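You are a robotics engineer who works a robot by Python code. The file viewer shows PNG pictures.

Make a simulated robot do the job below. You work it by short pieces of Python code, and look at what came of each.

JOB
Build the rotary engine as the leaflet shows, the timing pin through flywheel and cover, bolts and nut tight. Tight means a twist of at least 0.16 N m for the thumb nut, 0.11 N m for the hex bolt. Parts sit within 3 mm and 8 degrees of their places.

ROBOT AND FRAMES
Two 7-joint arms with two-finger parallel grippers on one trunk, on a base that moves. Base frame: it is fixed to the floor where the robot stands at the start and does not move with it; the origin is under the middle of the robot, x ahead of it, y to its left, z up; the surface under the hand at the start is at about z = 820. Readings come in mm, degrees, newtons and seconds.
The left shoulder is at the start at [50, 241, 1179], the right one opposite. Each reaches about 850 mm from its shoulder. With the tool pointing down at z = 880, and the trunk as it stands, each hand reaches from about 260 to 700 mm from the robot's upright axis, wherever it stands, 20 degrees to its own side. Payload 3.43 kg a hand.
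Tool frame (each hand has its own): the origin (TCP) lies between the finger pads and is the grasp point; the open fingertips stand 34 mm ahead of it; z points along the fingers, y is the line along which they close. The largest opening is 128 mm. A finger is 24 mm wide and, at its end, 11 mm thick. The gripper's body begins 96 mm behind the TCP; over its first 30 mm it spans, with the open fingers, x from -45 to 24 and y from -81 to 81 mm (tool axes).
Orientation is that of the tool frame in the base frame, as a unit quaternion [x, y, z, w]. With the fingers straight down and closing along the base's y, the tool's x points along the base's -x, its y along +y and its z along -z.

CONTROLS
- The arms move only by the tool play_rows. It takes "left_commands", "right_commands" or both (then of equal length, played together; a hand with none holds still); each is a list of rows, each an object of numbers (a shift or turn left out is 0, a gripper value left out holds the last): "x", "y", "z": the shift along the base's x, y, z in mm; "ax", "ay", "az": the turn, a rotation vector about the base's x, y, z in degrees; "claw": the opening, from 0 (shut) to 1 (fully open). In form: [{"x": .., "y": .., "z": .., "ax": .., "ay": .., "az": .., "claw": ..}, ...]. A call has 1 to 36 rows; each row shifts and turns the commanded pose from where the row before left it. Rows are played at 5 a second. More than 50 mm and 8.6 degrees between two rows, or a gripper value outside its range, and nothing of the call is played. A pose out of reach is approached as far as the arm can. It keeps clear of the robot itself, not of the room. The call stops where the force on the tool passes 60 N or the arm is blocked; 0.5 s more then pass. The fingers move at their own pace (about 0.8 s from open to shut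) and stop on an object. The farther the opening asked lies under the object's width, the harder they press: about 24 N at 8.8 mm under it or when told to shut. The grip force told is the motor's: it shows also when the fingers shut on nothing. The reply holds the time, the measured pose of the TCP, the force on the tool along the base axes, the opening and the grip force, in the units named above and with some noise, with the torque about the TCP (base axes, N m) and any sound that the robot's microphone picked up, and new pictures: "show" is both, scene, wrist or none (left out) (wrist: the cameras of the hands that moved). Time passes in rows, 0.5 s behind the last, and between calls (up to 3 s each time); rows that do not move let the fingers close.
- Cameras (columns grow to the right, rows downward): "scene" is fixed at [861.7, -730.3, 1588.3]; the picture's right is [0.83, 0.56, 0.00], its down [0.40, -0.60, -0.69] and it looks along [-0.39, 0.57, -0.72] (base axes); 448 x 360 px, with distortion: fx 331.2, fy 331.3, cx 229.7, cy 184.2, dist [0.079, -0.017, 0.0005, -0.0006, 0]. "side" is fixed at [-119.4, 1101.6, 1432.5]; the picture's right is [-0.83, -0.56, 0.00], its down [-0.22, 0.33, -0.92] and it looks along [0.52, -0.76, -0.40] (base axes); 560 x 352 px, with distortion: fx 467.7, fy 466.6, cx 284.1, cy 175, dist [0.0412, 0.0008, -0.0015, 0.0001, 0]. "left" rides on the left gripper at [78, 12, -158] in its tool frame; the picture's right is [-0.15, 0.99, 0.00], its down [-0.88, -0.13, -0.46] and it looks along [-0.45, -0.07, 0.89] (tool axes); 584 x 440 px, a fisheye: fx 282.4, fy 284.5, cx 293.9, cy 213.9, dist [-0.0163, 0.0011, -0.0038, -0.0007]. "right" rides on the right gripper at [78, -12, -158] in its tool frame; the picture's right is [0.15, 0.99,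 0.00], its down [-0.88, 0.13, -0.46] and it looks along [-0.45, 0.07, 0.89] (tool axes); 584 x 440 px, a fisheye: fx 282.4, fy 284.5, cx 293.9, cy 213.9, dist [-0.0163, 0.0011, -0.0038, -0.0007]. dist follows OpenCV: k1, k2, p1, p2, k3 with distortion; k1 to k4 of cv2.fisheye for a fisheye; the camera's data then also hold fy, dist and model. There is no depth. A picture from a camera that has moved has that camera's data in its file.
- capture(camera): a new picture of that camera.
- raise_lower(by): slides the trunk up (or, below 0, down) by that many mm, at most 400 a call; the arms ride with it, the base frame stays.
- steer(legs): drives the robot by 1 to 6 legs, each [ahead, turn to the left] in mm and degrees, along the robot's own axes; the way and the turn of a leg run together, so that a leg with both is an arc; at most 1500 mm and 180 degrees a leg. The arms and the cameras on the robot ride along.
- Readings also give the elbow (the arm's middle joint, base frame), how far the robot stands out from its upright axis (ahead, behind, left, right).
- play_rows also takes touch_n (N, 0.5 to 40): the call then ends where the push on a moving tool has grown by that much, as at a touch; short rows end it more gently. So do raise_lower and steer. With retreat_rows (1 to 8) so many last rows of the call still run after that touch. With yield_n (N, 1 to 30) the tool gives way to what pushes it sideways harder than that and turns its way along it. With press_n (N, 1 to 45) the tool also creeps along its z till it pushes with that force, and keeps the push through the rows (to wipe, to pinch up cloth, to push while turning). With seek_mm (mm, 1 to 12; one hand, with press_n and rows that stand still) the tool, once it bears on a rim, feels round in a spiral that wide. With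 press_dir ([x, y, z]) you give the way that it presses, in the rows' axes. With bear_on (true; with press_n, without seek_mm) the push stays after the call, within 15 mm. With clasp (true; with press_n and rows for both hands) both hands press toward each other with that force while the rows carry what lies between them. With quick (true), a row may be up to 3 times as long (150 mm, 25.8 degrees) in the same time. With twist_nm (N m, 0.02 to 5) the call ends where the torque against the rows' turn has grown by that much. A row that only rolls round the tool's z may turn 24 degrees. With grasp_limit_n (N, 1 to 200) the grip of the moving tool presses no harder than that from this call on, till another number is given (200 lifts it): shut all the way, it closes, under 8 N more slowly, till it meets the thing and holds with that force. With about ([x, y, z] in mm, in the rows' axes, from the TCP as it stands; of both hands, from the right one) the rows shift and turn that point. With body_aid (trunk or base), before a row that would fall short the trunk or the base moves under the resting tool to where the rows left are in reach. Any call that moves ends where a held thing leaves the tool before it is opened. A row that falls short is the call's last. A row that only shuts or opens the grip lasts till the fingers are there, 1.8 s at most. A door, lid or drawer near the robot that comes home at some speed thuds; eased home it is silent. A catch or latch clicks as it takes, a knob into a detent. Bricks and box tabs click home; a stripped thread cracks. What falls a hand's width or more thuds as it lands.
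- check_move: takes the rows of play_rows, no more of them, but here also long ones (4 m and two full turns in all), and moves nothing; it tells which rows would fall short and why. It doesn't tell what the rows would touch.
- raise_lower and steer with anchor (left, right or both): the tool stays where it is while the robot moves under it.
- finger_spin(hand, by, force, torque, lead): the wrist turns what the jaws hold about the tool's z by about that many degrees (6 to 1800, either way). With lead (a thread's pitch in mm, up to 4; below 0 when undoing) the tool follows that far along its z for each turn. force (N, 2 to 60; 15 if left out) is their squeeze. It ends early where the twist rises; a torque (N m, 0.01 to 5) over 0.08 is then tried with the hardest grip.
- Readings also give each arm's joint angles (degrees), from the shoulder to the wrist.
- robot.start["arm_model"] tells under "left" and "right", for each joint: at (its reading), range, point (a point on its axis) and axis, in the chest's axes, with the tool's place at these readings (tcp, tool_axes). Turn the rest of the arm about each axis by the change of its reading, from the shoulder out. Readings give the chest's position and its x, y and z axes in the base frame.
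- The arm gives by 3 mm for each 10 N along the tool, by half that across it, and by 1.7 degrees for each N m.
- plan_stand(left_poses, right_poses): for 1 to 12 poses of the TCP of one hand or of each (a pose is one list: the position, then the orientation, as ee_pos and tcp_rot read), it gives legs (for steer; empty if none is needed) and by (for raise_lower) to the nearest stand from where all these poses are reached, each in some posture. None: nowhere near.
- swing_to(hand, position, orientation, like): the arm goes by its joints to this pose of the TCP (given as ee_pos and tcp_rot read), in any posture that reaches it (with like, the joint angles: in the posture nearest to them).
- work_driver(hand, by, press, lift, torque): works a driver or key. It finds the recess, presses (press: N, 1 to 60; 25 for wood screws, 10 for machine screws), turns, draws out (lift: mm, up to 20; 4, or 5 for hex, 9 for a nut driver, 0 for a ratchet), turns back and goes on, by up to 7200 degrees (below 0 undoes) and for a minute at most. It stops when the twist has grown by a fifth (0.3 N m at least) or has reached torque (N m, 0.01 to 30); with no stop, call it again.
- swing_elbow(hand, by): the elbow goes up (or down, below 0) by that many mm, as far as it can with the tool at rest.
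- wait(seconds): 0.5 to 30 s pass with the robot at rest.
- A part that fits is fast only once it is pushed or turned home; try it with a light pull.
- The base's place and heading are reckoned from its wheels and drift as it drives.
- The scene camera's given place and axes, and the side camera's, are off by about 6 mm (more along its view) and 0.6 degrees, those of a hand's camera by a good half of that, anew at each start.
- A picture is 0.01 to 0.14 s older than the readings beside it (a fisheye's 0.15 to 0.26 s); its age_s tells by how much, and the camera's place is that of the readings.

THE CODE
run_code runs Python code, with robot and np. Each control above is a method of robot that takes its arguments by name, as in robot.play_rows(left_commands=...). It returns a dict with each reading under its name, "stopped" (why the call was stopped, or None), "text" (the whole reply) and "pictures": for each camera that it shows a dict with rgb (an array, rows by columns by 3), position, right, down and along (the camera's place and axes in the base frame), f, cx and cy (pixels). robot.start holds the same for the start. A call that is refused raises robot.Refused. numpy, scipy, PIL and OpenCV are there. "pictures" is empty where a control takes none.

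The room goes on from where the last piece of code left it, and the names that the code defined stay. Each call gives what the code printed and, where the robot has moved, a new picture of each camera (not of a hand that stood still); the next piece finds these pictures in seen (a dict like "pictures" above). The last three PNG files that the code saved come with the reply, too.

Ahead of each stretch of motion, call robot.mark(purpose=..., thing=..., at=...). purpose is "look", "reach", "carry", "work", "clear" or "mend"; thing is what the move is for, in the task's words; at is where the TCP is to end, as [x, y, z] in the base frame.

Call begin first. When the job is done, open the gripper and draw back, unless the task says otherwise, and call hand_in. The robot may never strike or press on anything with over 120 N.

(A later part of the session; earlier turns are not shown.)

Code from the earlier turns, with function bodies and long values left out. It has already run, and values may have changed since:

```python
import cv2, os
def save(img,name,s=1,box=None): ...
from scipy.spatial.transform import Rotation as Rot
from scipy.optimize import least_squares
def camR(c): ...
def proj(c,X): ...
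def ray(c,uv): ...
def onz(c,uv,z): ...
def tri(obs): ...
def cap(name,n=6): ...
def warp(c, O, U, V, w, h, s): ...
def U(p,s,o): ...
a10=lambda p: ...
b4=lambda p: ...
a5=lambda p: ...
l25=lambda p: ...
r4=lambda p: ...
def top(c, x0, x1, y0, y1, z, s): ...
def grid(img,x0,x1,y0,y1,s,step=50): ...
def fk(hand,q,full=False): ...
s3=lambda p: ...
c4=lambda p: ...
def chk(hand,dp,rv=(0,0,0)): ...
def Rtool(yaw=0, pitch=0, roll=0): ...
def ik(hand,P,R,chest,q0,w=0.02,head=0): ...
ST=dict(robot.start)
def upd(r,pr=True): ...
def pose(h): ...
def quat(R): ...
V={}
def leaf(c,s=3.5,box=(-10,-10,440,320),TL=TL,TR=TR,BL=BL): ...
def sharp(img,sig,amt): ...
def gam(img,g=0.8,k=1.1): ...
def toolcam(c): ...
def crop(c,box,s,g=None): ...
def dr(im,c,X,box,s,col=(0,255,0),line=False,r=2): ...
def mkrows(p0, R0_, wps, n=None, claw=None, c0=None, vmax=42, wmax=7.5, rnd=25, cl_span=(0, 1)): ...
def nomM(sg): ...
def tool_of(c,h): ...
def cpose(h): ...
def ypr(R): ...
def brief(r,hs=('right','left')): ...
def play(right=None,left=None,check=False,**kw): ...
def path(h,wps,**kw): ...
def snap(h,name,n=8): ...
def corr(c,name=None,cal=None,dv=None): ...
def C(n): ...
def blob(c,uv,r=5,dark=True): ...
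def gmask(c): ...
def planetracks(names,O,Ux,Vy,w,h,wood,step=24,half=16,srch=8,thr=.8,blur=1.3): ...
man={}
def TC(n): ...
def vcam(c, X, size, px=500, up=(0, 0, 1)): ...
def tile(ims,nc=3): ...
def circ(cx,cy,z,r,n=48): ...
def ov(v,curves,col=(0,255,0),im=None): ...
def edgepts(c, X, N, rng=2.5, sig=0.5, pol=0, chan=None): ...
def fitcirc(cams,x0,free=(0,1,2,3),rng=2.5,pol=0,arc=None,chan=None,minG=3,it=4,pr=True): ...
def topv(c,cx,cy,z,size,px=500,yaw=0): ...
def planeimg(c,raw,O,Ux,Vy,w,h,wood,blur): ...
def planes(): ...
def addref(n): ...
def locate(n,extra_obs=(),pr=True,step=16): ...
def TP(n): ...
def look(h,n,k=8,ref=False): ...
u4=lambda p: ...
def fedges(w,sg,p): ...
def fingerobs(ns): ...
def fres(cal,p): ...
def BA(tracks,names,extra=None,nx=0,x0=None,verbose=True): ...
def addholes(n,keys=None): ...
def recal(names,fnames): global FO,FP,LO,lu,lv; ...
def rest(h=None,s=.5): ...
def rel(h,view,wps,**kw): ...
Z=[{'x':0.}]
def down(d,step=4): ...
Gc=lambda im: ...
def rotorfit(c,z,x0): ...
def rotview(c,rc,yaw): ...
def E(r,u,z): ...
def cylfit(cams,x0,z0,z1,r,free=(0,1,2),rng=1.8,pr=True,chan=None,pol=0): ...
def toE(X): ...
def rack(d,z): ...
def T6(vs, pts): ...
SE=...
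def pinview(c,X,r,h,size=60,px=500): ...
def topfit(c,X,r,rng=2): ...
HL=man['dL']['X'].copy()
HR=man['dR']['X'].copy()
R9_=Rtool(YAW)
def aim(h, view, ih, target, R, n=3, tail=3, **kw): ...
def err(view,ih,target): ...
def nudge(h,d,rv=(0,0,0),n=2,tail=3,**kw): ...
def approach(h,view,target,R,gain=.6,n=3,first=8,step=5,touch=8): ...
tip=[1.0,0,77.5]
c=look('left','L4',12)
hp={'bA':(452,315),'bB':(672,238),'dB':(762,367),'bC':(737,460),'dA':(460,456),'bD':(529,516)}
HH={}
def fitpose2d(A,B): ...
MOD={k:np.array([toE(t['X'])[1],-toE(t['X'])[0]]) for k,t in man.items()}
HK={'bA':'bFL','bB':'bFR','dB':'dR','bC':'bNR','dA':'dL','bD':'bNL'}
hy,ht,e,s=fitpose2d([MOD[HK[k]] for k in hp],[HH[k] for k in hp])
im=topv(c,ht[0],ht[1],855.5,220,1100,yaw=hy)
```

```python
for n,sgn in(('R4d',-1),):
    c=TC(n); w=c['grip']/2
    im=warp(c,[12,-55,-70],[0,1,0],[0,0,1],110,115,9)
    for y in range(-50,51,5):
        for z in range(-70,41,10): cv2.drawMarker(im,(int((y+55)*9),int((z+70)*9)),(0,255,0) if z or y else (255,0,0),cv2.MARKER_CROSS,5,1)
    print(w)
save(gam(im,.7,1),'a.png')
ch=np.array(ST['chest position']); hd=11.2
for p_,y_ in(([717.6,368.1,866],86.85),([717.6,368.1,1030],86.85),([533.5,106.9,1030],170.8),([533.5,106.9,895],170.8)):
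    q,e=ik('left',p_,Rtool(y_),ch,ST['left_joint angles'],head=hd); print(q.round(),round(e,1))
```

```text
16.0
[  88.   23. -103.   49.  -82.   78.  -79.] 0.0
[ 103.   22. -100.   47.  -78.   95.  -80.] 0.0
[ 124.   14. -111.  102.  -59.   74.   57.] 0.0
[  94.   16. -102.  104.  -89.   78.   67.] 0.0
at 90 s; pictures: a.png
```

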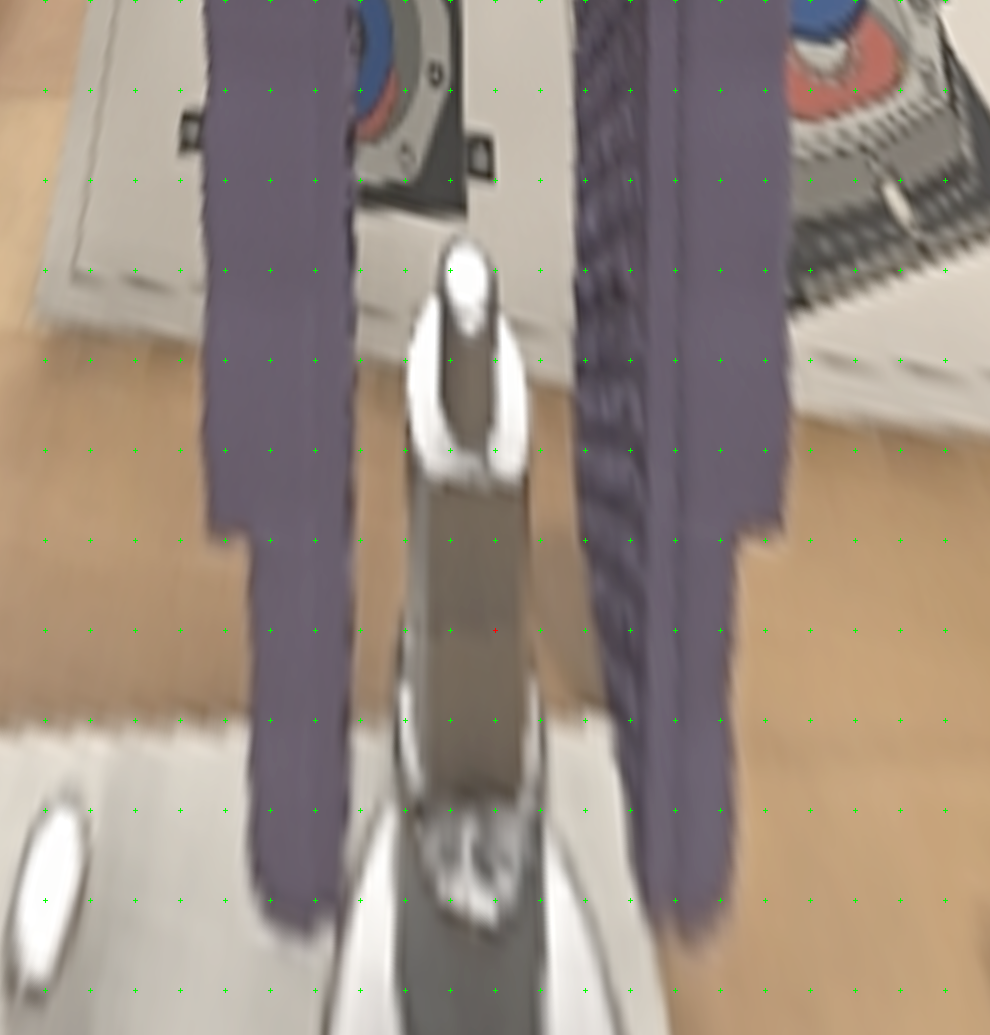

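```python
robot.mark(purpose='clear',thing='second dowel',at=[507,27,950])
r=play(right=[{'claw':22/128}])
p,R=cpose('right')
rr=mkrows(p,R,[(p+[0,0,45],None),([509.7,-92.6,945],R9_),([509.7,-92.6,920],None)],n=12,rnd=16)
HC=np.array([717.6,368.1,854.5]); RH=Rtool(86.85)
ll=rel('left','L4',[(HC+[0,0,100],RH),(HC+[0,0,50],None)],n=12,claw=100,cl_span=(0,.01),rnd=20)
robot.mark(purpose='reach',thing='housing (right hand goes above the first apex seal)',at=[717.6,368.1,861])
r=play(right=rr+Z*3,left=ll+Z*3,check=True)
c=look('left','L5',ref=True); c2=look('right','R30',ref=True)
save(c['rgb'],'a.png',2.5)
```

```text
t=90.5 stopped=None
 right p=[507.7  27.2 910.1] ypr=[-8.95  0.03 -0.17] F=[0.4, -0.1, -0.8] T=[0.02, 0.01, 0.01] w=22.9 gf=0.0 q=[ 93  25 -98 118 -91  83 -67]
 right joints allow a turn about the tool's z of: [240.0, -100.0]
t=93.7 stopped=None
 right p=[508.3 -94.  919.3] ypr=[-9.07  0.02  0.03] F=[0.0, 0.1, 0.1] T=[-0.03, 0.0, 0.02] w=22.9 gf=0.0 q=[ 93  51 -99 133 -92  84 -77]
 left p=[717.4 367.6 903.2] ypr=[86.75 -0.03 -0.03] F=[0.4, 0.8, 0.6] T=[-0.03, -0.03, 0.0] w=100.0 gf=0.2 q=[  91   24 -102   52  -82   82  -78]
 left joints allow a turn about the tool's z of: [90.0, -250.0] | right joints allow a turn about the tool's z of: [250.0, -90.0]
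L5 pts 92 med 0.15 dv [ 0.34 -0.13  0.78  0.05  0.12  0.04] TCP [717.34 367.67 903.98] ypr [86.79  0.02  0.09]
R30 pts 118 med 0.19 dv [-0.79  0.11 -0.43  0.11  0.06 -0.01] TCP [507.35 -93.62 918.82] ypr [-9.08 -0.06  0.14]
at 94 s; pictures: scene, right, left, side, a.png
```

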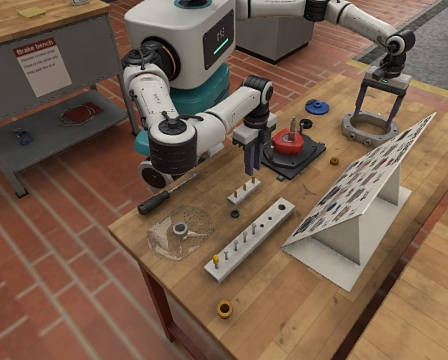

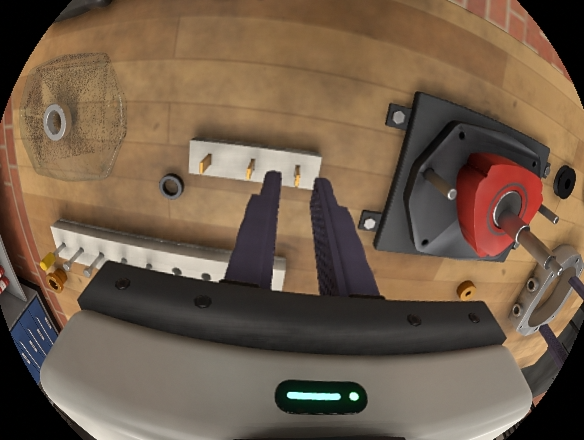

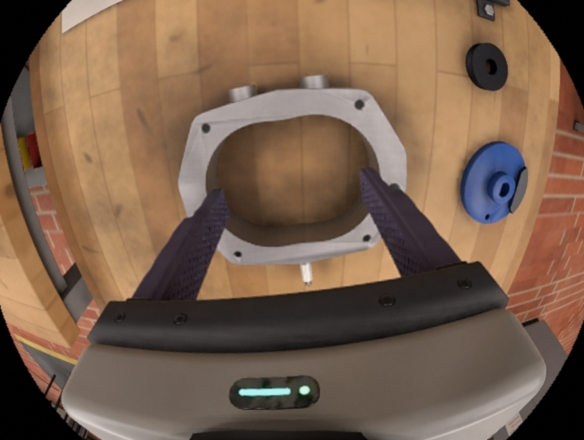

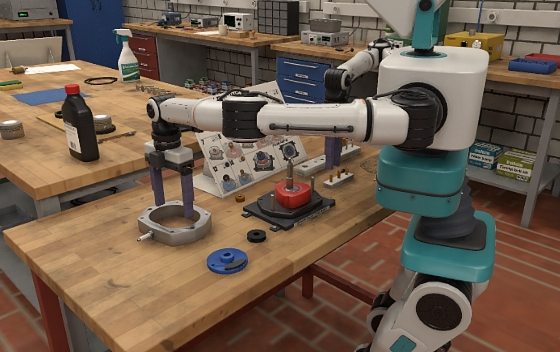

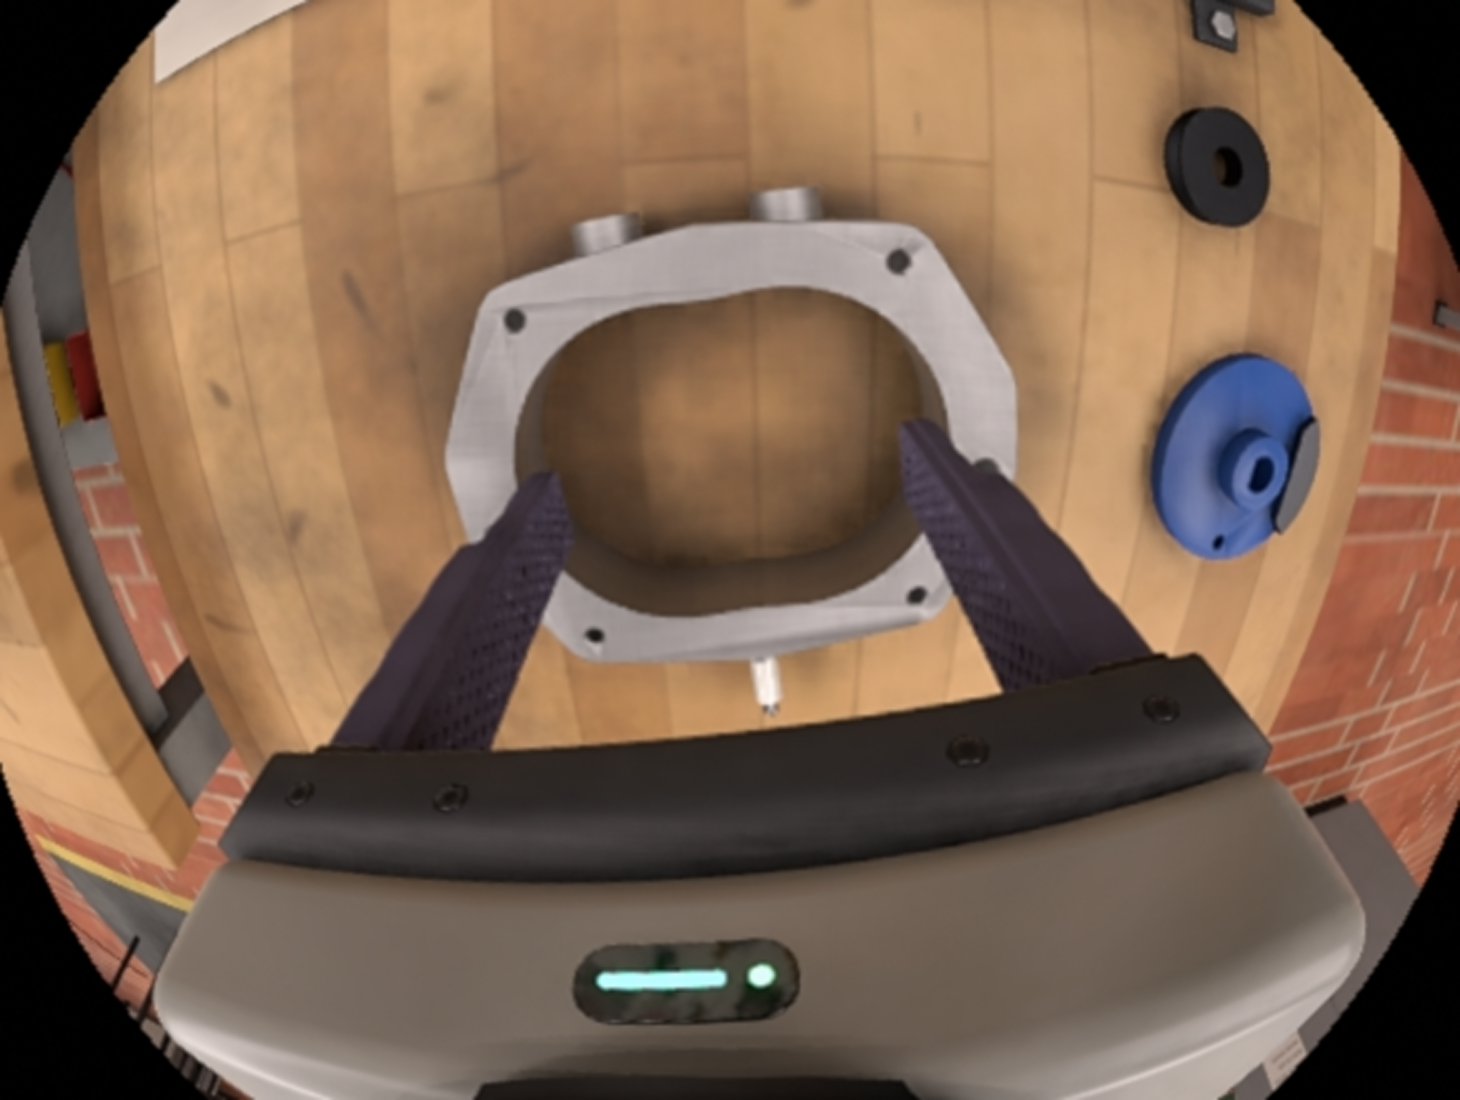

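```python
SYM={'bNR':(-57.2,-58.1),'bNL':(-57.2,58.1),'bFR':(57.2,-58.1),'bFL':(57.2,58.1),'dR':(-14.3,-82.2),'dL':(-14.3,82.2),'c':(0,0)}
print(fitpose2d([SYM[k] for k in SYM],[man[k]['X'] for k in SYM]))
def holefit(view,X0,R0_,keys=('bNR','bNL','bFR','bFL'),free6=True,rad=3.3,pr=True,dark=True):
    # X0: centre of the top face, R0_: columns (u,left,up)
    c=C(view); M=np.array([[*SYM[k],0] for k in keys]); us=[]
    for m in M:
        X=X0+R0_@m; us.append(blob(V[view],proj(c,X),rad*c['f']/np.linalg.norm(X-c['position'])+2,dark))
    us=np.array(us)
    def f(x):
        R=Rot.from_rotvec(np.radians(x[3:])).as_matrix()@R0_
        return np.r_[(proj(c,X0+x[:3]+M@R.T)-us).ravel()/.15,x[2]/(2 if free6 else .01),x[3:5]/(1.5 if free6 else .001)]
    s=least_squares(f,np.zeros(6)); R=Rot.from_rotvec(np.radians(s.x[3:])).as_matrix()@R0_; X=X0+s.x[:3]
    if pr: print('pose',X.round(2),'ypr',Rot.from_matrix(R).as_euler('ZYX',degrees=True).round(2),'res',(np.abs(s.fun[:2*len(M)]).max()*.15).round(2))
    return X,R
Rz=lambda a:Rot.from_euler('z',a,degrees=True).as_matrix()
HX,HRm=holefit('L5',HC,Rz(-93.15)); HX,HRm=holefit('L5',HC,Rz(-93.15),free6=False)
r=approach('left','L5',[HX[0],HX[1],860.5],RH,gain=.7,step=6)
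c=look('left','L6'); HX,HRm=holefit('L6',HX,HRm,free6=False)
```

```text
(np.float64(-9.475298830565833), array([533.409, 106.805]), np.float64(0.30337700329715744), np.float64(1.0000320678587877))
pose [717.79 368.61 854.08] ypr [-93.41  -0.13  -0.14] res 0.18
pose [717.73 368.48 854.5 ] ypr [-93.43  -0.    -0.  ] res 0.34
t=96.4 stopped=None
 left p=[718.1 366.9 861.5] ypr=[86.82 -0.07 -0.05] F=[-0.6, -0.9, 0.5] T=[0.03, -0.03, 0.01] w=100.0 gf=0.0 q=[  87   23 -102   49  -83   78  -79]
 left joints allow a turn about the tool's z of: [90.0, -250.0]
L6 pts 58 med 0.21 dv [ 0.27  1.1  -1.01  0.09  0.11 -0.01] TCP [718.11 368.29 860.6 ] ypr [86.81  0.01  0.06]
pose [717.6  368.57 854.5 ] ypr [-93.44  -0.    -0.  ] res 0.29
at 96 s; pictures: scene, left, side
```

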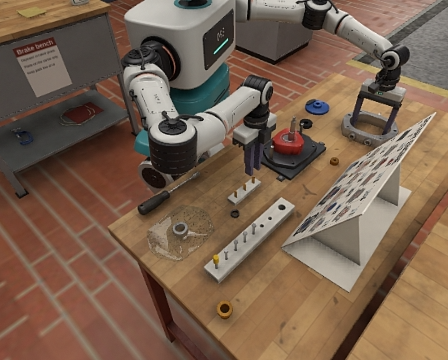

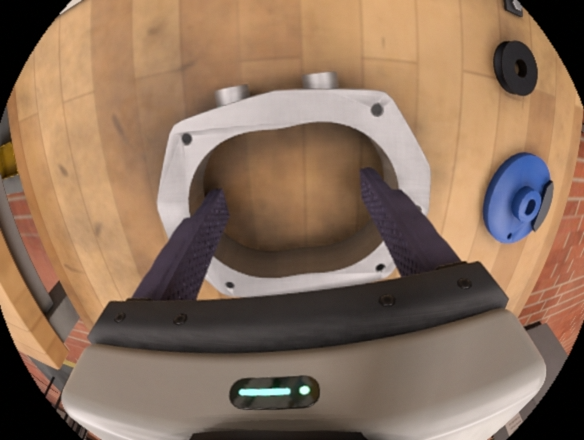

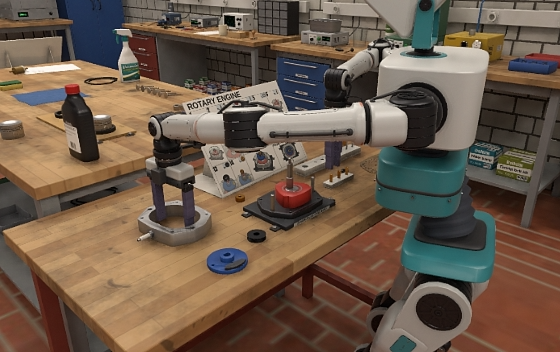

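```python
YAW=-9.48; EC=np.array([533.41,106.8,848.3]); EU=Rz(YAW)[:,0]; ER=-Rz(YAW)[:,1]; R9_=Rtool(YAW)
r=play(left=[{'claw':1.}]+Z*2)
if 110<r['left_grip_width']<122:
    robot.mark(purpose='carry',thing='housing',at=[718,368,869])
    r=play(left=[{'z':2.},{'z':3.},{'z':3.}]+Z*3)
c=look('left','L7'); p,R=TP('L7')
HX2,HR2=holefit('L7',HX+[0,0,p[2]-860.6],HRm)
```

```text
t=102.0 stopped=None
 left p=[718.1 366.9 861.6] ypr=[86.77 -0.03  0.07] F=[1.8, 0.1, 0.5] T=[0.05, 0.85, -0.03] w=116.2 gf=0.1 q=[  87   23 -102   49  -83   78  -79]
 left joints allow a turn about the tool's z of: [90.0, -250.0]
t=103.3 stopped=None
 left p=[718.  368.9 864.8] ypr=[86.77 -0.04  0.14] F=[-0.1, 1.3, -10.2] T=[-0.02, 0.02, 0.02] w=116.2 gf=0.0 q=[  87   23 -102   49  -83   78  -79]
 left joints allow a turn about the tool's z of: [90.0, -250.0]
L7 pts 64 med 0.16 dv [-0.19  0.2  -0.6  -0.    0.01  0.05] TCP [717.87 369.07 864.29] ypr [86.81 -0.04  0.13]
pose [717.82 369.33 857.68] ypr [-93.41  -0.23  -0.06] res 0.16
at 104 s; pictures: scene, left, side
```

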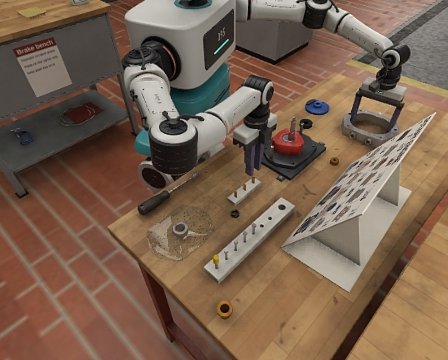

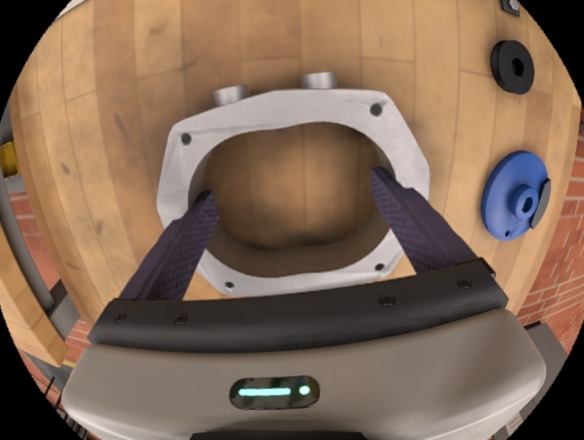

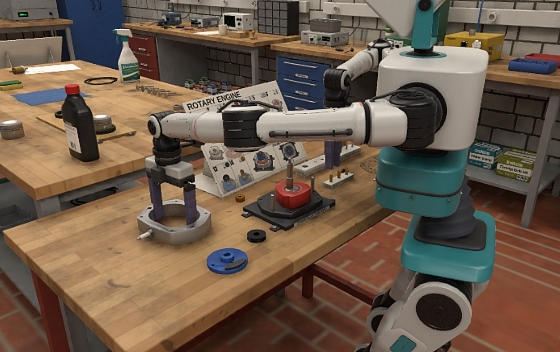

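```python
p7,R7=TP('L7'); HIH=R7.T@(HX2-p7); HIR=R7.T@HR2
r=rest('left'); c=look('left','L8'); p,R=TP('L8'); X,Rm=holefit('L8',p+R@HIH,R@HIR); ih=R.T@(X-p); print(HIH,ih)
if abs(ih[2]-HIH[2])<.4 and r['left_wrist_force'][2]<-8.5:
    RHp=Rtool(170.74); t=E(0,0,1030)-RHp@[HIH[0],HIH[1],0]
    robot.mark(purpose='carry',thing='housing',at=[t[0],t[1],900])
    rows=mkrows(p,R,[(p+[0,0,55],None),([640,310,1015],Rtool(115)),([t[0]+12,t[1]+45,1035],Rtool(166)),(t,RHp)],vmax=24,wmax=5,rnd=30)
    print(len(rows))
    r=play(left=rows+Z*3,check=True)
    c=look('left','L9',ref=True); p,R=TP('L9'); X,Rm=holefit('L9',p+R@HIH,R@HIR); print(R.T@(X-p),toE(X))
```

```text
t=106.6 stopped=None
 left p=[718.2 368.8 864.8] ypr=[86.76 -0.04  0.12] F=[-0.5, -0.1, -10.0] T=[0.0, 0.0, 0.04] w=116.2 gf=0.0 q=[  87   23 -102   49  -83   78  -79]
L8 pts 68 med 0.18 dv [-0.08  0.15 -0.5   0.01  0.02  0.04] TCP [717.97 369.03 864.27] ypr [86.79 -0.03  0.14]
pose [717.94 369.27 857.68] ypr [-93.41  -0.19  -0.1 ] res 0.21
[-0.256  0.048  6.608] [-0.246  0.033  6.596]
23
t=112.7 stopped=None
 left p=[ 533.4  107.  1032.9] ypr=[171.16  -0.05  -0.17] F=[-0.7, 0.8, -10.5] T=[-0.02, 0.04, 0.02] w=116.2 gf=0.1 q=[ 114   16 -100  102  -68   83   63]
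 left joints allow a turn about the tool's z of: [240.0, -150.0]
L9 pts 123 med 0.16 dv [-0.52  0.08 -0.02 -0.02 -0.02 -0.02] TCP [ 532.9   107.05 1032.73] ypr [171.12  -0.07  -0.16]
pose [ 533.13  107.25 1026.26] ypr [-9.08  0.1   0.33] res 0.13
[ 0.19  -0.211  6.472] [-0.393 -0.353]
at 113 s; pictures: scene, left, side
```

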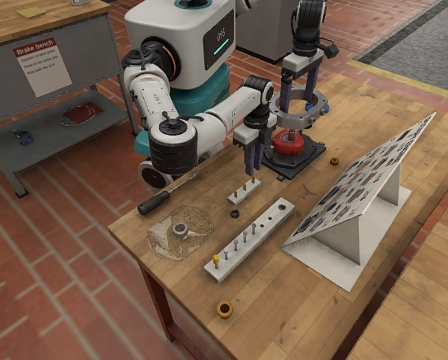

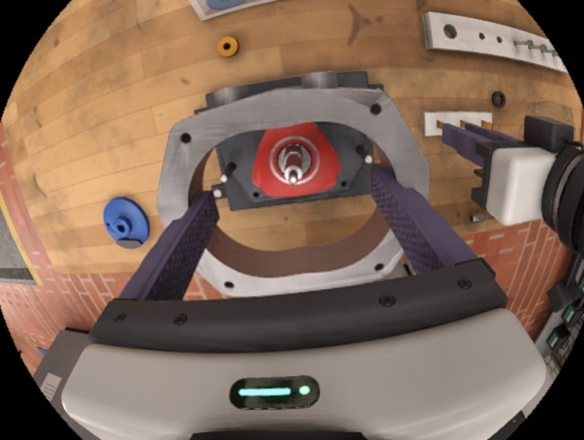

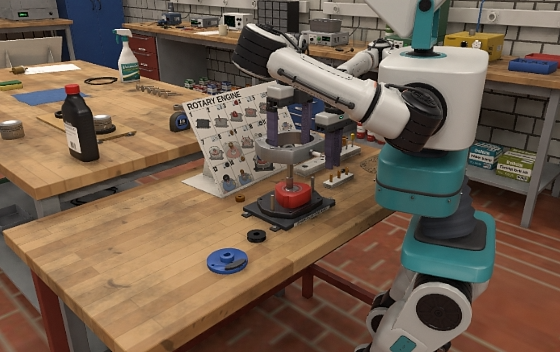

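```python
c=C('L9'); cr=look('right','R31')
for k,H in(('L',HL),('R',HR)):
    X=np.array([H[0],H[1],894.]); ob=[]
    for n in(['L9','R27','R29','R30'] if k=='L' else ['L9','R30','R31']):
        ob.append((C(n),blob(V[n],proj(C(n),X),5.5,False)))
    X,e=tri(ob); print(k,X.round(2),toE(X).round(2),e)
rc=rotorfit(c,885.1,E(-.4,-8.6,885)); print(toE(rc))
save(rotview(c,rc,YAW),'b.png')
```

```text
R31 pts 128 med 0.19 dv [ 0.05 -0.14 -1.46  0.06 -0.01 -0.01] TCP [508.04 -93.48 918.72] ypr [-9.08 -0.04  0.14]
L [533.43 190.08 892.96] [-82.15 -13.7 ] [[0.5, -1.1], [0.7, -0.1], [-0.0, 0.6], [0.5, -0.9]]
R [506.59  26.99 893.56] [ 83.14 -13.31] [[0.5, -1.0], [0.4, -0.4], [0.8, -0.6]]
circle [524.84 108.28 885.1   28.28] n 71 med 0.1
circle [525.45 108.25 885.1   20.4 ] n 64 med 0.21
[-0.08  -8.396]
at 116 s; pictures: b.png
```

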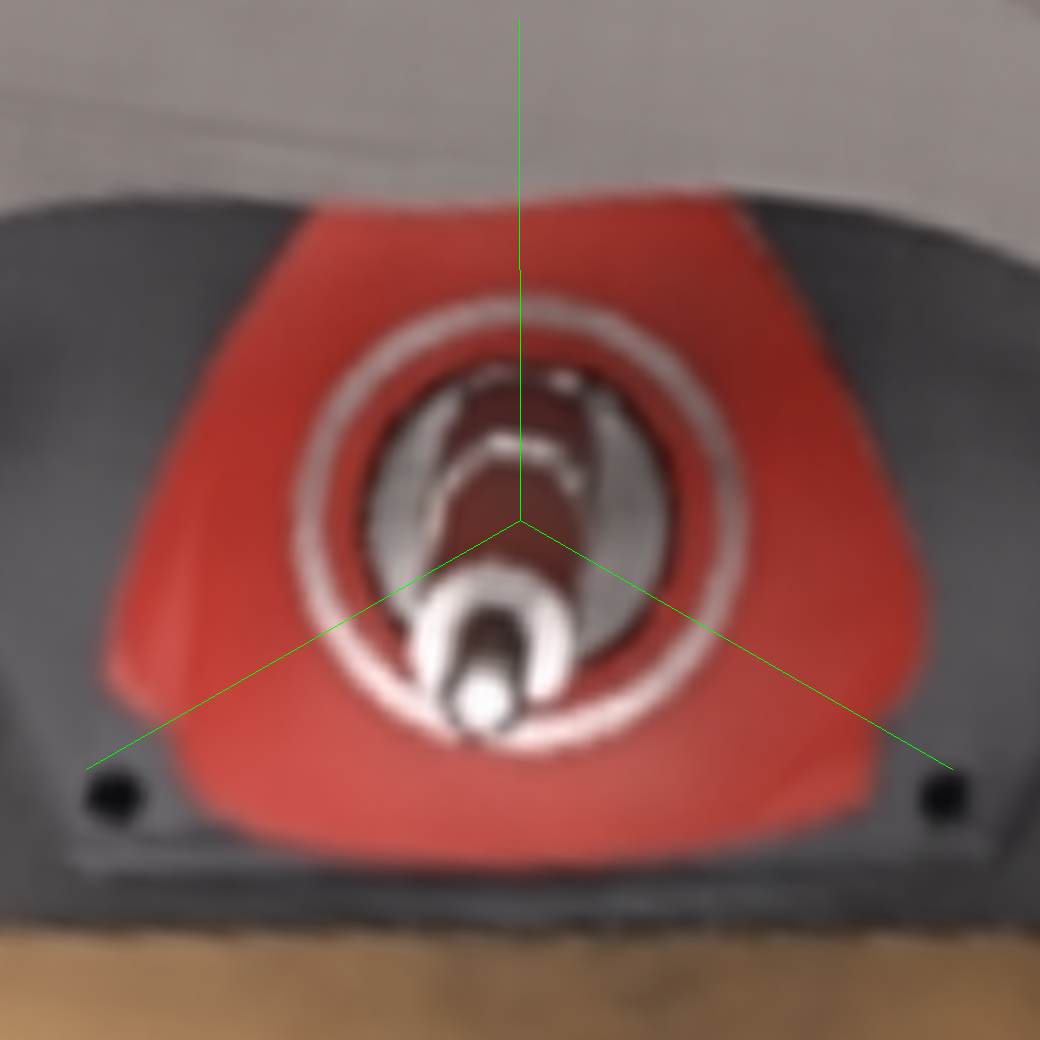

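```python
p,R=TP('L9'); HIH=R.T@(X0_-p) if False else np.array([0.,-.1,6.5])
def objmove(h,view,X,Rm,Xt,Rt,gain=1.,n=6,tail=3,**kw):
    p,R=TP(view); dR=Rot.from_matrix(Rt@Rm.T).as_rotvec()*gain; dRm=Rot.from_rotvec(dR).as_matrix()
    d=np.array(Xt,float)-X; d[:2]*=gain
    pt=X+d+dRm@(p-X)
    return play(**{h:mkrows(p,R,[(pt,dRm@R)],n=n)+Z*tail},**kw)
X,Rm=holefit('L9',p+R@HIH,R@HIR); RE=Rz(YAW)
r=objmove('left','L9',X,Rm,E(0.2,0.3,934),RE,gain=.7,n=10)
c=look('left','L10'); p,R=TP('L10'); X,Rm=holefit('L10',p+R@HIH,R@HIR); print(R.T@(X-p),toE(X))
cr=look('right','R32')
v=vcam(cr,E(82,-14,900),90,600); v2=vcam(corr(cap('side')),E(0,0,900),240,600)
save(tile([v['rgb'],v2['rgb']],2),'a.png')
```

```text
pose [ 533.13  107.25 1026.26] ypr [-9.08  0.1   0.33] res 0.13
t=120.7 stopped=None
 left p=[533.  103.6 940.1] ypr=[170.67  -0.05  -0.14] F=[-0.3, 0.4, -10.1] T=[0.03, 0.02, 0.03] w=116.2 gf=0.1 q=[ 107   14 -108  105  -77   74   66]
 left joints allow a turn about the tool's z of: [240.0, -110.0]
L10 pts 106 med 0.13 dv [-0.03  0.8   0.71  0.01 -0.05 -0.  ] TCP [533.08 104.43 940.78] ypr [170.67  -0.09  -0.16]
pose [533.24 104.64 934.45] ypr [-9.54 -0.1   0.34] res 0.08
[ 0.115 -0.209  6.333] [2.163 0.186]
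R32 pts 121 med 0.17 dv [ 0.07 -0.22 -1.37  0.08  0.   -0.01] TCP [508.04 -93.49 918.8 ] ypr [-9.08 -0.05  0.16]
at 124 s; pictures: scene, left, side, a.png
```

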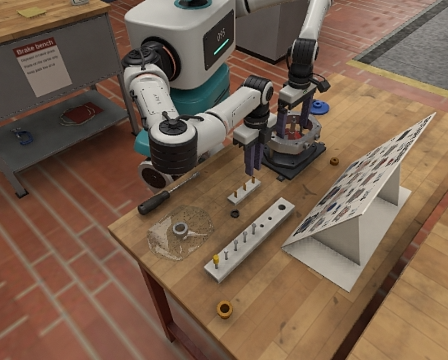

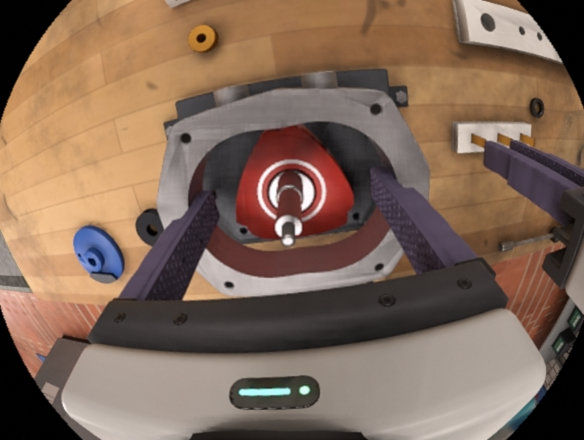

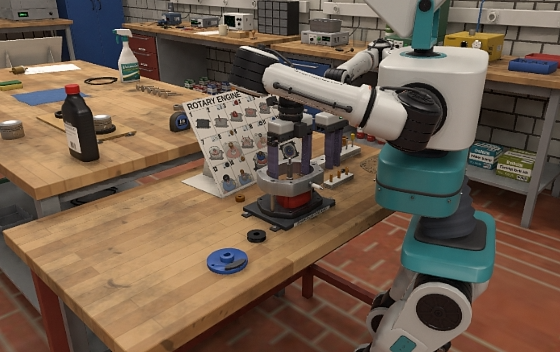

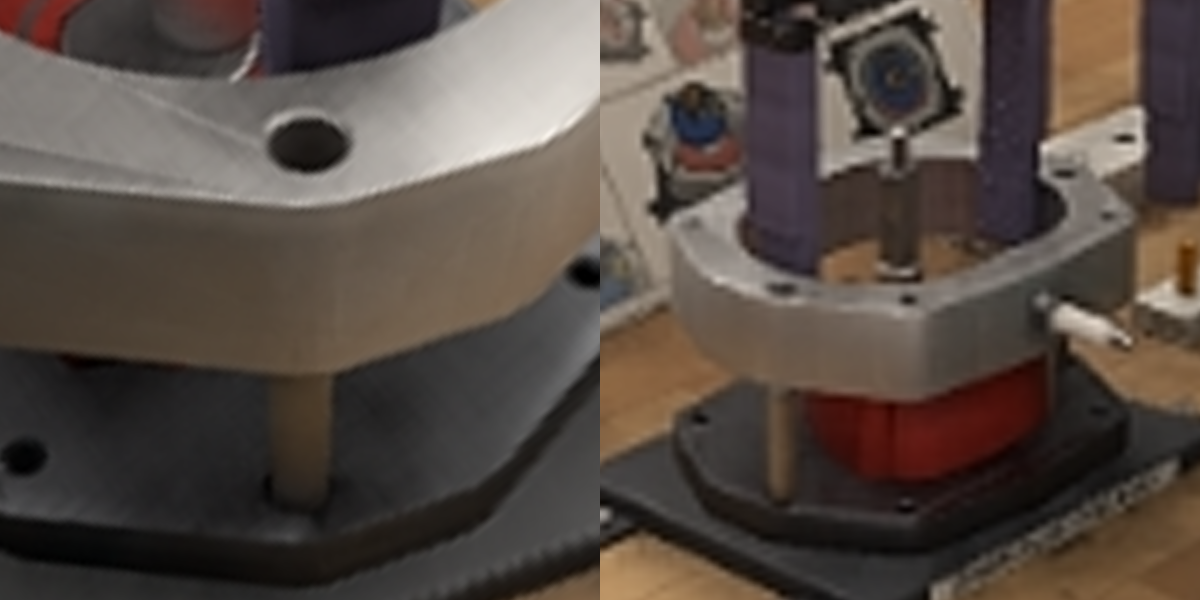

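```python
r=nudge('left',-1.7*ER+[0,0,-2.5],rv=(-.15,0,0))
c=look('left','L11'); p,R=TP('L11'); X,Rm=holefit('L11',p+R@HIH,R@HIR); print(toE(X))
cr=look('right','R33')
h=fitcirc([cr],[*(X+Rm@[-14.3,-82.2,0]),6],free=(0,1,3),rng=3,pol=1); print(toE(h))
```

```text
t=127.3 stopped=None
 left p=[532.6 105.9 937.6] ypr=[170.62  -0.11  -0.15] F=[0.2, -1.2, -10.4] T=[0.02, 0.0, -0.02] w=116.2 gf=0.1 q=[ 106   15 -108  105  -78   73   65]
 left joints allow a turn about the tool's z of: [230.0, -110.0]
L11 pts 104 med 0.13 dv [ 0.48 -0.11  0.33 -0.01 -0.02  0.05] TCP [533.04 105.66 937.89] ypr [170.66  -0.13  -0.15]
pose [533.19 105.89 931.43] ypr [-9.53 -0.04  0.3 ] res 0.06
[ 0.933 -0.067]
R33 pts 123 med 0.19 dv [ 0.06 -0.17 -1.41  0.07 -0.   -0.01] TCP [508.03 -93.48 918.75] ypr [-9.08 -0.05  0.14]
circle [506.07  27.48 930.99   5.24] n 73 med 0.13
[ 82.736 -13.905]
at 130 s; pictures: scene, side
```

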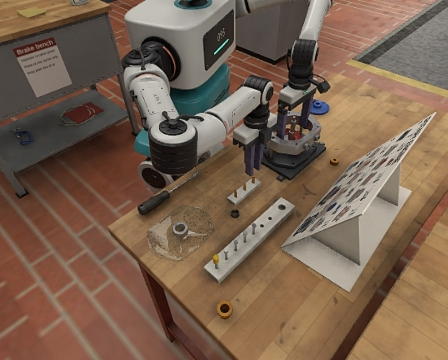

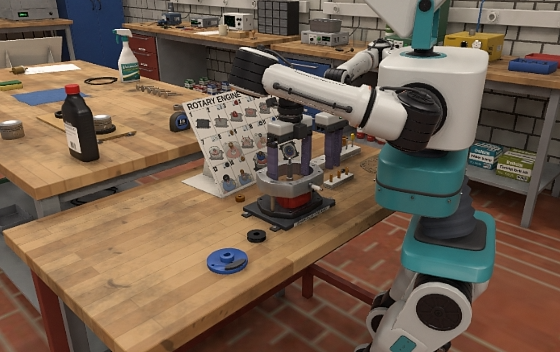

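```python
d=-.6*ER
rows=[{'x':d[0],'y':d[1],'z':-1.}]+down(15,2.5)+[{'y':.08,'z':-4.}]*9
r=play(left=rows,touch_n=12)
r=rest('left')
c=look('left','L12'); p,R=TP('L12'); X,Rm=holefit('L12',p+R@HIH,R@HIR); print(toE(X),R.T@(X-p))
cr=look('right','R34')
save(tile([vcam(cr,E(82,-14,870),90,600)['rgb'],vcam(corr(cap('side')),E(0,0,880),240,600)['rgb']],2),'a.png')
```

```text
t=135.1 stopped=None
 left p=[533.4 106.8 891.1] ypr=[170.47  -0.09   0.11] F=[-0.8, 0.8, 7.2] T=[0.06, 0.17, -0.01] w=116.2 gf=0.1 q=[ 102   14 -112  104  -83   69   66]
 left joints allow a turn about the tool's z of: [240.0, -130.0]
t=135.8 stopped=None
 left p=[533.4 106.8 891.1] ypr=[170.47  -0.09   0.11] F=[-1.7, -0.3, 6.5] T=[0.06, 0.1, 0.01] w=116.2 gf=0.0 q=[ 102   14 -111  104  -83   69   66]
L12 pts 78 med 0.16 dv [-0.28  0.56 -0.01 -0.03 -0.01  0.14] TCP [533.07 107.08 891.02] ypr [170.61  -0.11   0.13]
pose [533.24 107.23 884.59] ypr [-9.59  0.06  0.1 ] res 0.15
[-0.399 -0.235] [ 0.14 -0.19  6.43]
R34 pts 122 med 0.17 dv [-0.26 -0.31  0.48  0.07  0.01  0.04] TCP [507.43 -93.59 918.91] ypr [-9.09 -0.    0.13]
at 140 s; pictures: scene, left, side, a.png
```

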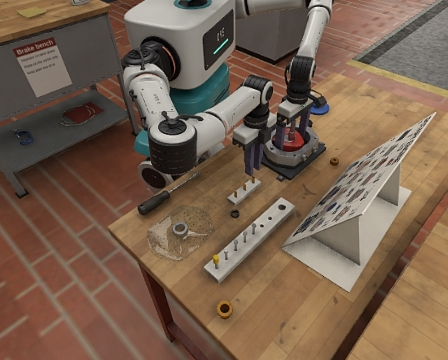

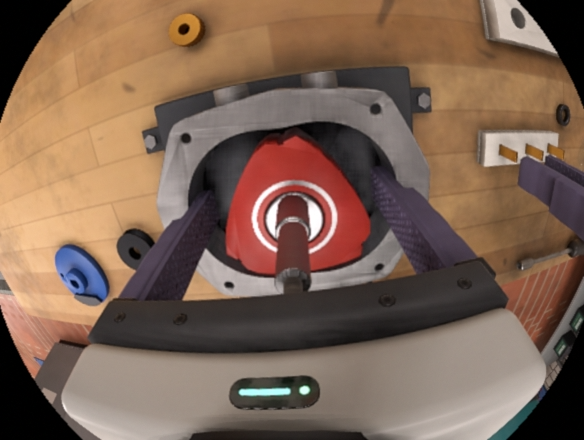

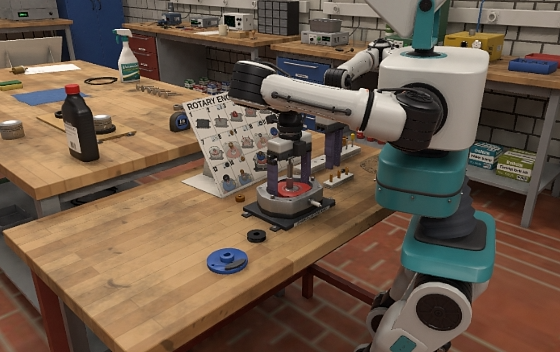

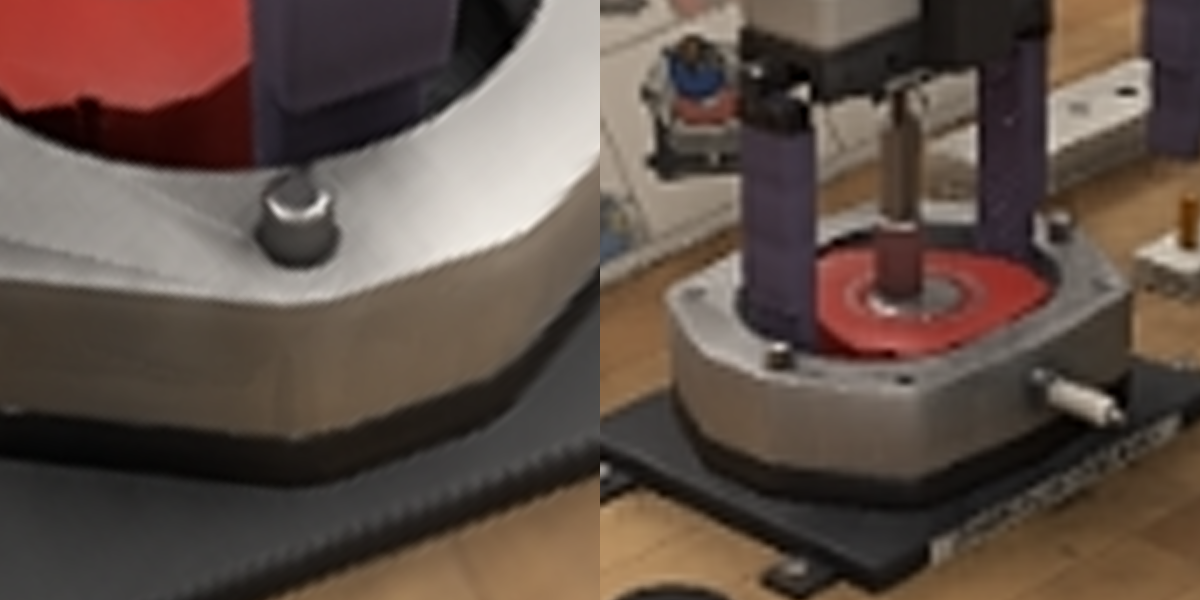

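```python
robot.mark(purpose='clear',thing='housing',at=[533,107,1015])
r=play(left=[{'z':3.},{'claw':108/128}])
p,R=cpose('left')
r=play(left=mkrows(p,R,[(p+[0,0,20],None)],n=3)+mkrows(p+[0,0,20],R,[(p+[0,0,124],None)],n=5)+Z*3)
c=look('left','L13',16); cr=look('right','R35',16)
rc=rotorfit(c,885,E(-.4,-8.6,885)); print(toE(rc))
X,Rm=holefit('L13',E(0,0,884.5),RE,keys=('bNR','bNL','bFR','bFL'),free6=False); print(toE(X))
im=topv(c,EC[0],EC[1],884.6,160,1120,yaw=YAW); save(gam(im,.8,1.05),'a.png')
save(gam(vcam(cr,E(45,-38,875),60,800)['rgb'],.7,1.1),'b.png')
```

```text
t=140.7 stopped=None
 left p=[532.8 108.7 891.5] ypr=[170.49  -0.12   0.09] F=[0.2, -0.9, 0.0] T=[0.0, 0.01, 0.02] w=106.4 gf=0.0 q=[ 102   14 -112  104  -83   69   66]
 left joints allow a turn about the tool's z of: [230.0, -130.0]
t=143.0 stopped=None
 left p=[ 532.4  109.1 1017. ] ypr=[170.61  -0.15   0.16] F=[0.0, -0.7, 0.0] T=[0.0, -0.01, 0.0] w=108.3 gf=0.0 q=[ 114   17 -102  103  -69   81   62]
 left joints allow a turn about the tool's z of: [240.0, -150.0]
L13 pts 164 med 0.11 dv [ 0.15  0.26  0.03  0.02 -0.01  0.05] TCP [ 532.52  109.4  1016.99] ypr [170.66  -0.16   0.13]
R35 pts 113 med 0.18 dv [-0.23 -0.51  0.6   0.1  -0.    0.06] TCP [507.7  -93.61 918.89] ypr [-9.08 -0.03  0.15]
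circle [524.78 108.19 885.    28.28] n 72 med 0.1
circle [525.27 108.02 885.    20.4 ] n 61 med 0.21
[ 0.096 -8.482]
pose [533.11 107.2  884.5 ] ypr [-9.58 -0.   -0.  ] res 0.15
[-0.344 -0.364]
at 143 s; pictures: scene, left, side, a.png, b.png
```

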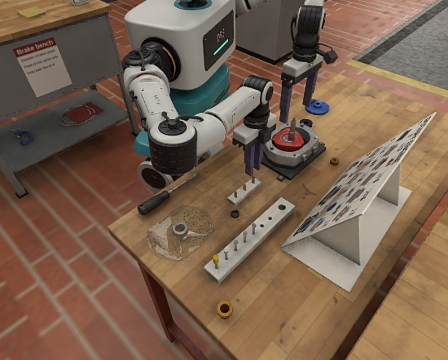

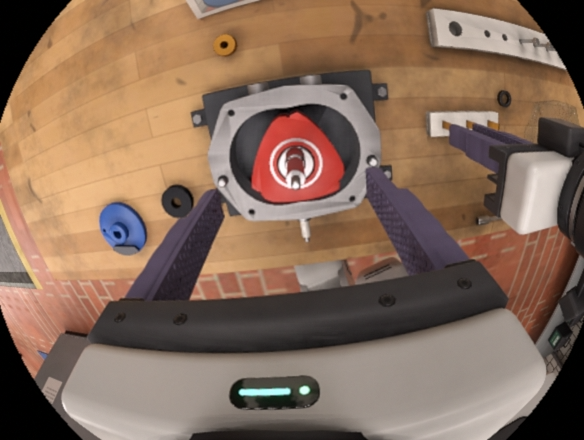

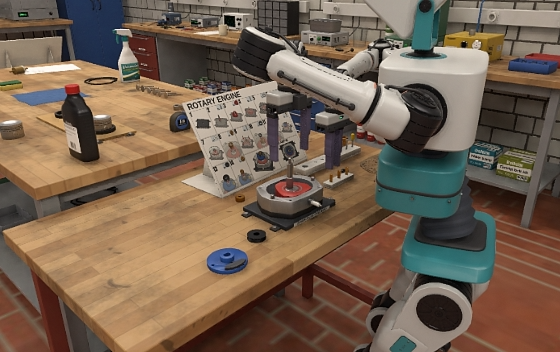

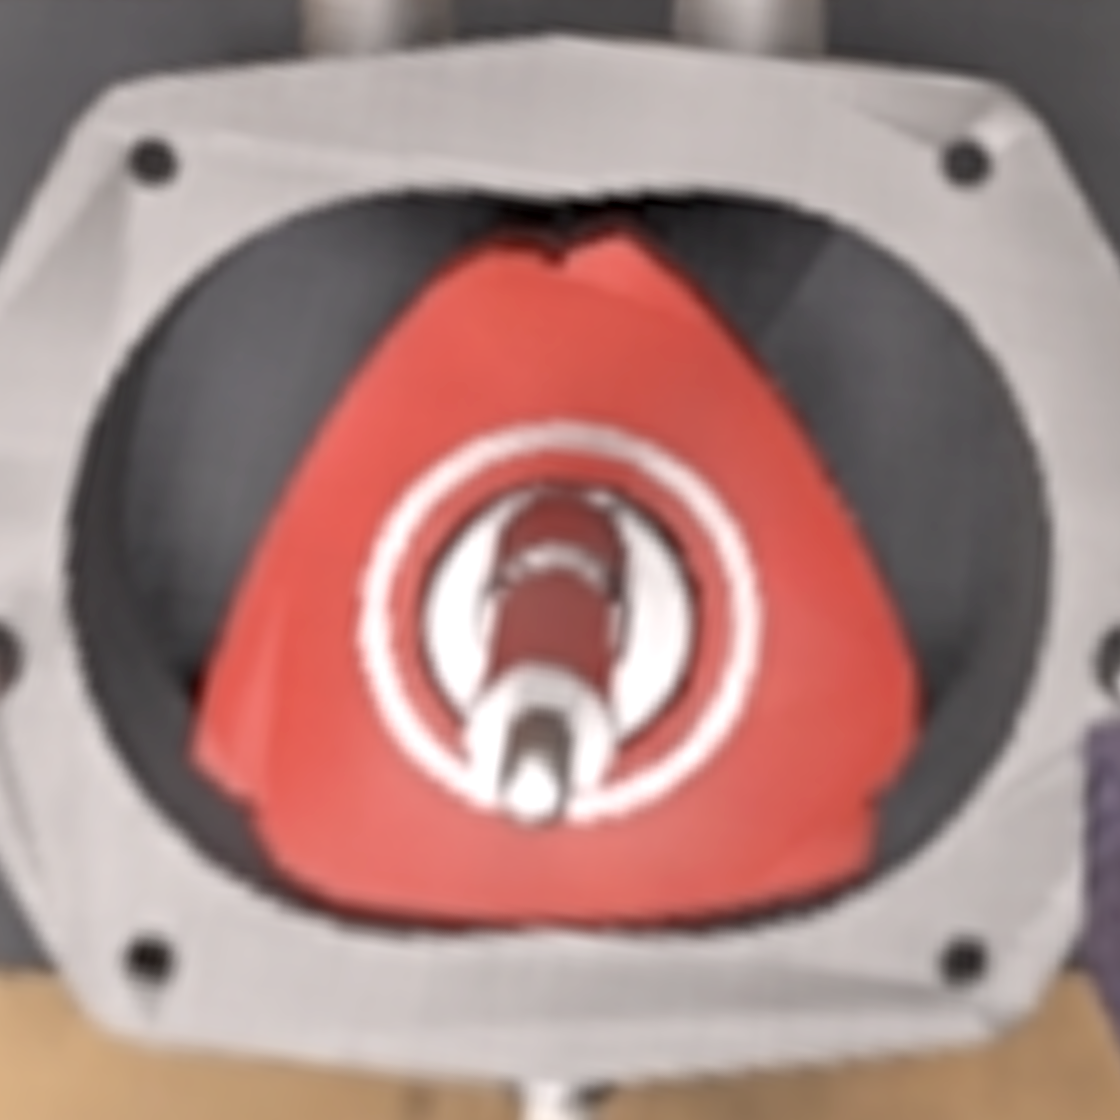

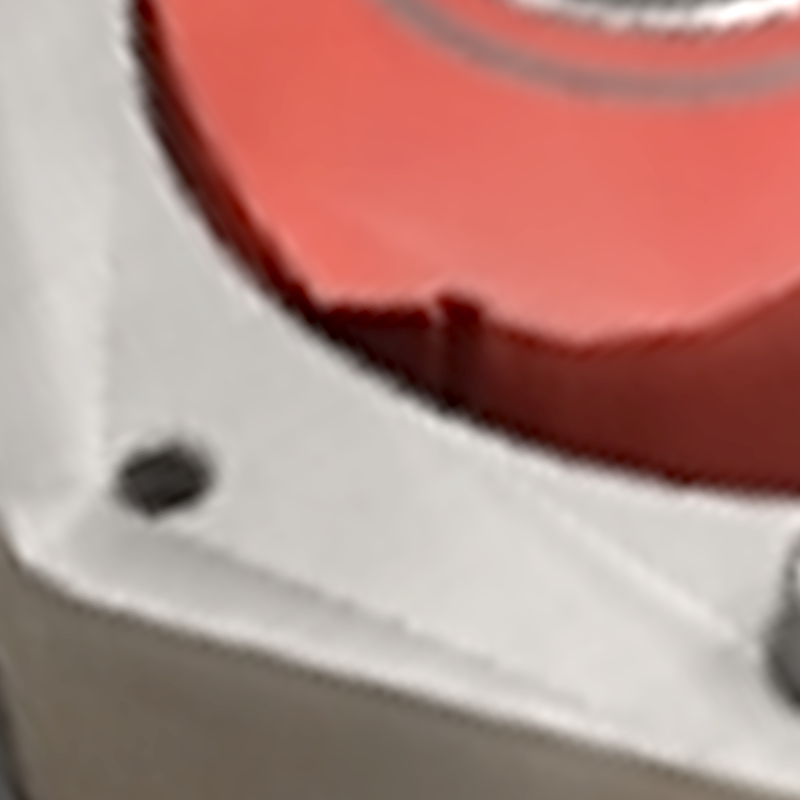

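```python
def gridv(c,X,yaw,size,px,step=1,g=.75):
    im=gam(topv(c,X[0],X[1],X[2],size,px,yaw),g,1.05); s=px/size; m=(px-1)/2
    for a in range(-int(size/2),int(size/2)+1,step):
        for b in range(-int(size/2),int(size/2)+1,step):
            if a%5==0 and b%5==0: cv2.drawMarker(im,(int(round(m+s*a)),int(round(m+s*b))),(0,255,0),cv2.MARKER_CROSS,5,1)
    return im
ims=[gridv(C(n),SE[0],YAW,24,480) for n in ['R35','R27','R4d']]
# rotor notches while it was held (R12, R13) 
c=C('R12'); rc12=np.array([767.88,-409.86,854.93])
ims+=[gridv(c,rc12+Rz(5+a)@[52,0,0],5+a,24,480) for a in(0,120,240)]
save(tile(ims),'a.png')
save(tile([gam(vcam(C(n),SE[0]-[0,0,12],50)['rgb']) for n in ['R35','R27','R29','R19','R16','L10']]),'b.png')
```

```text
at 143 s; pictures: a.png, b.png
```

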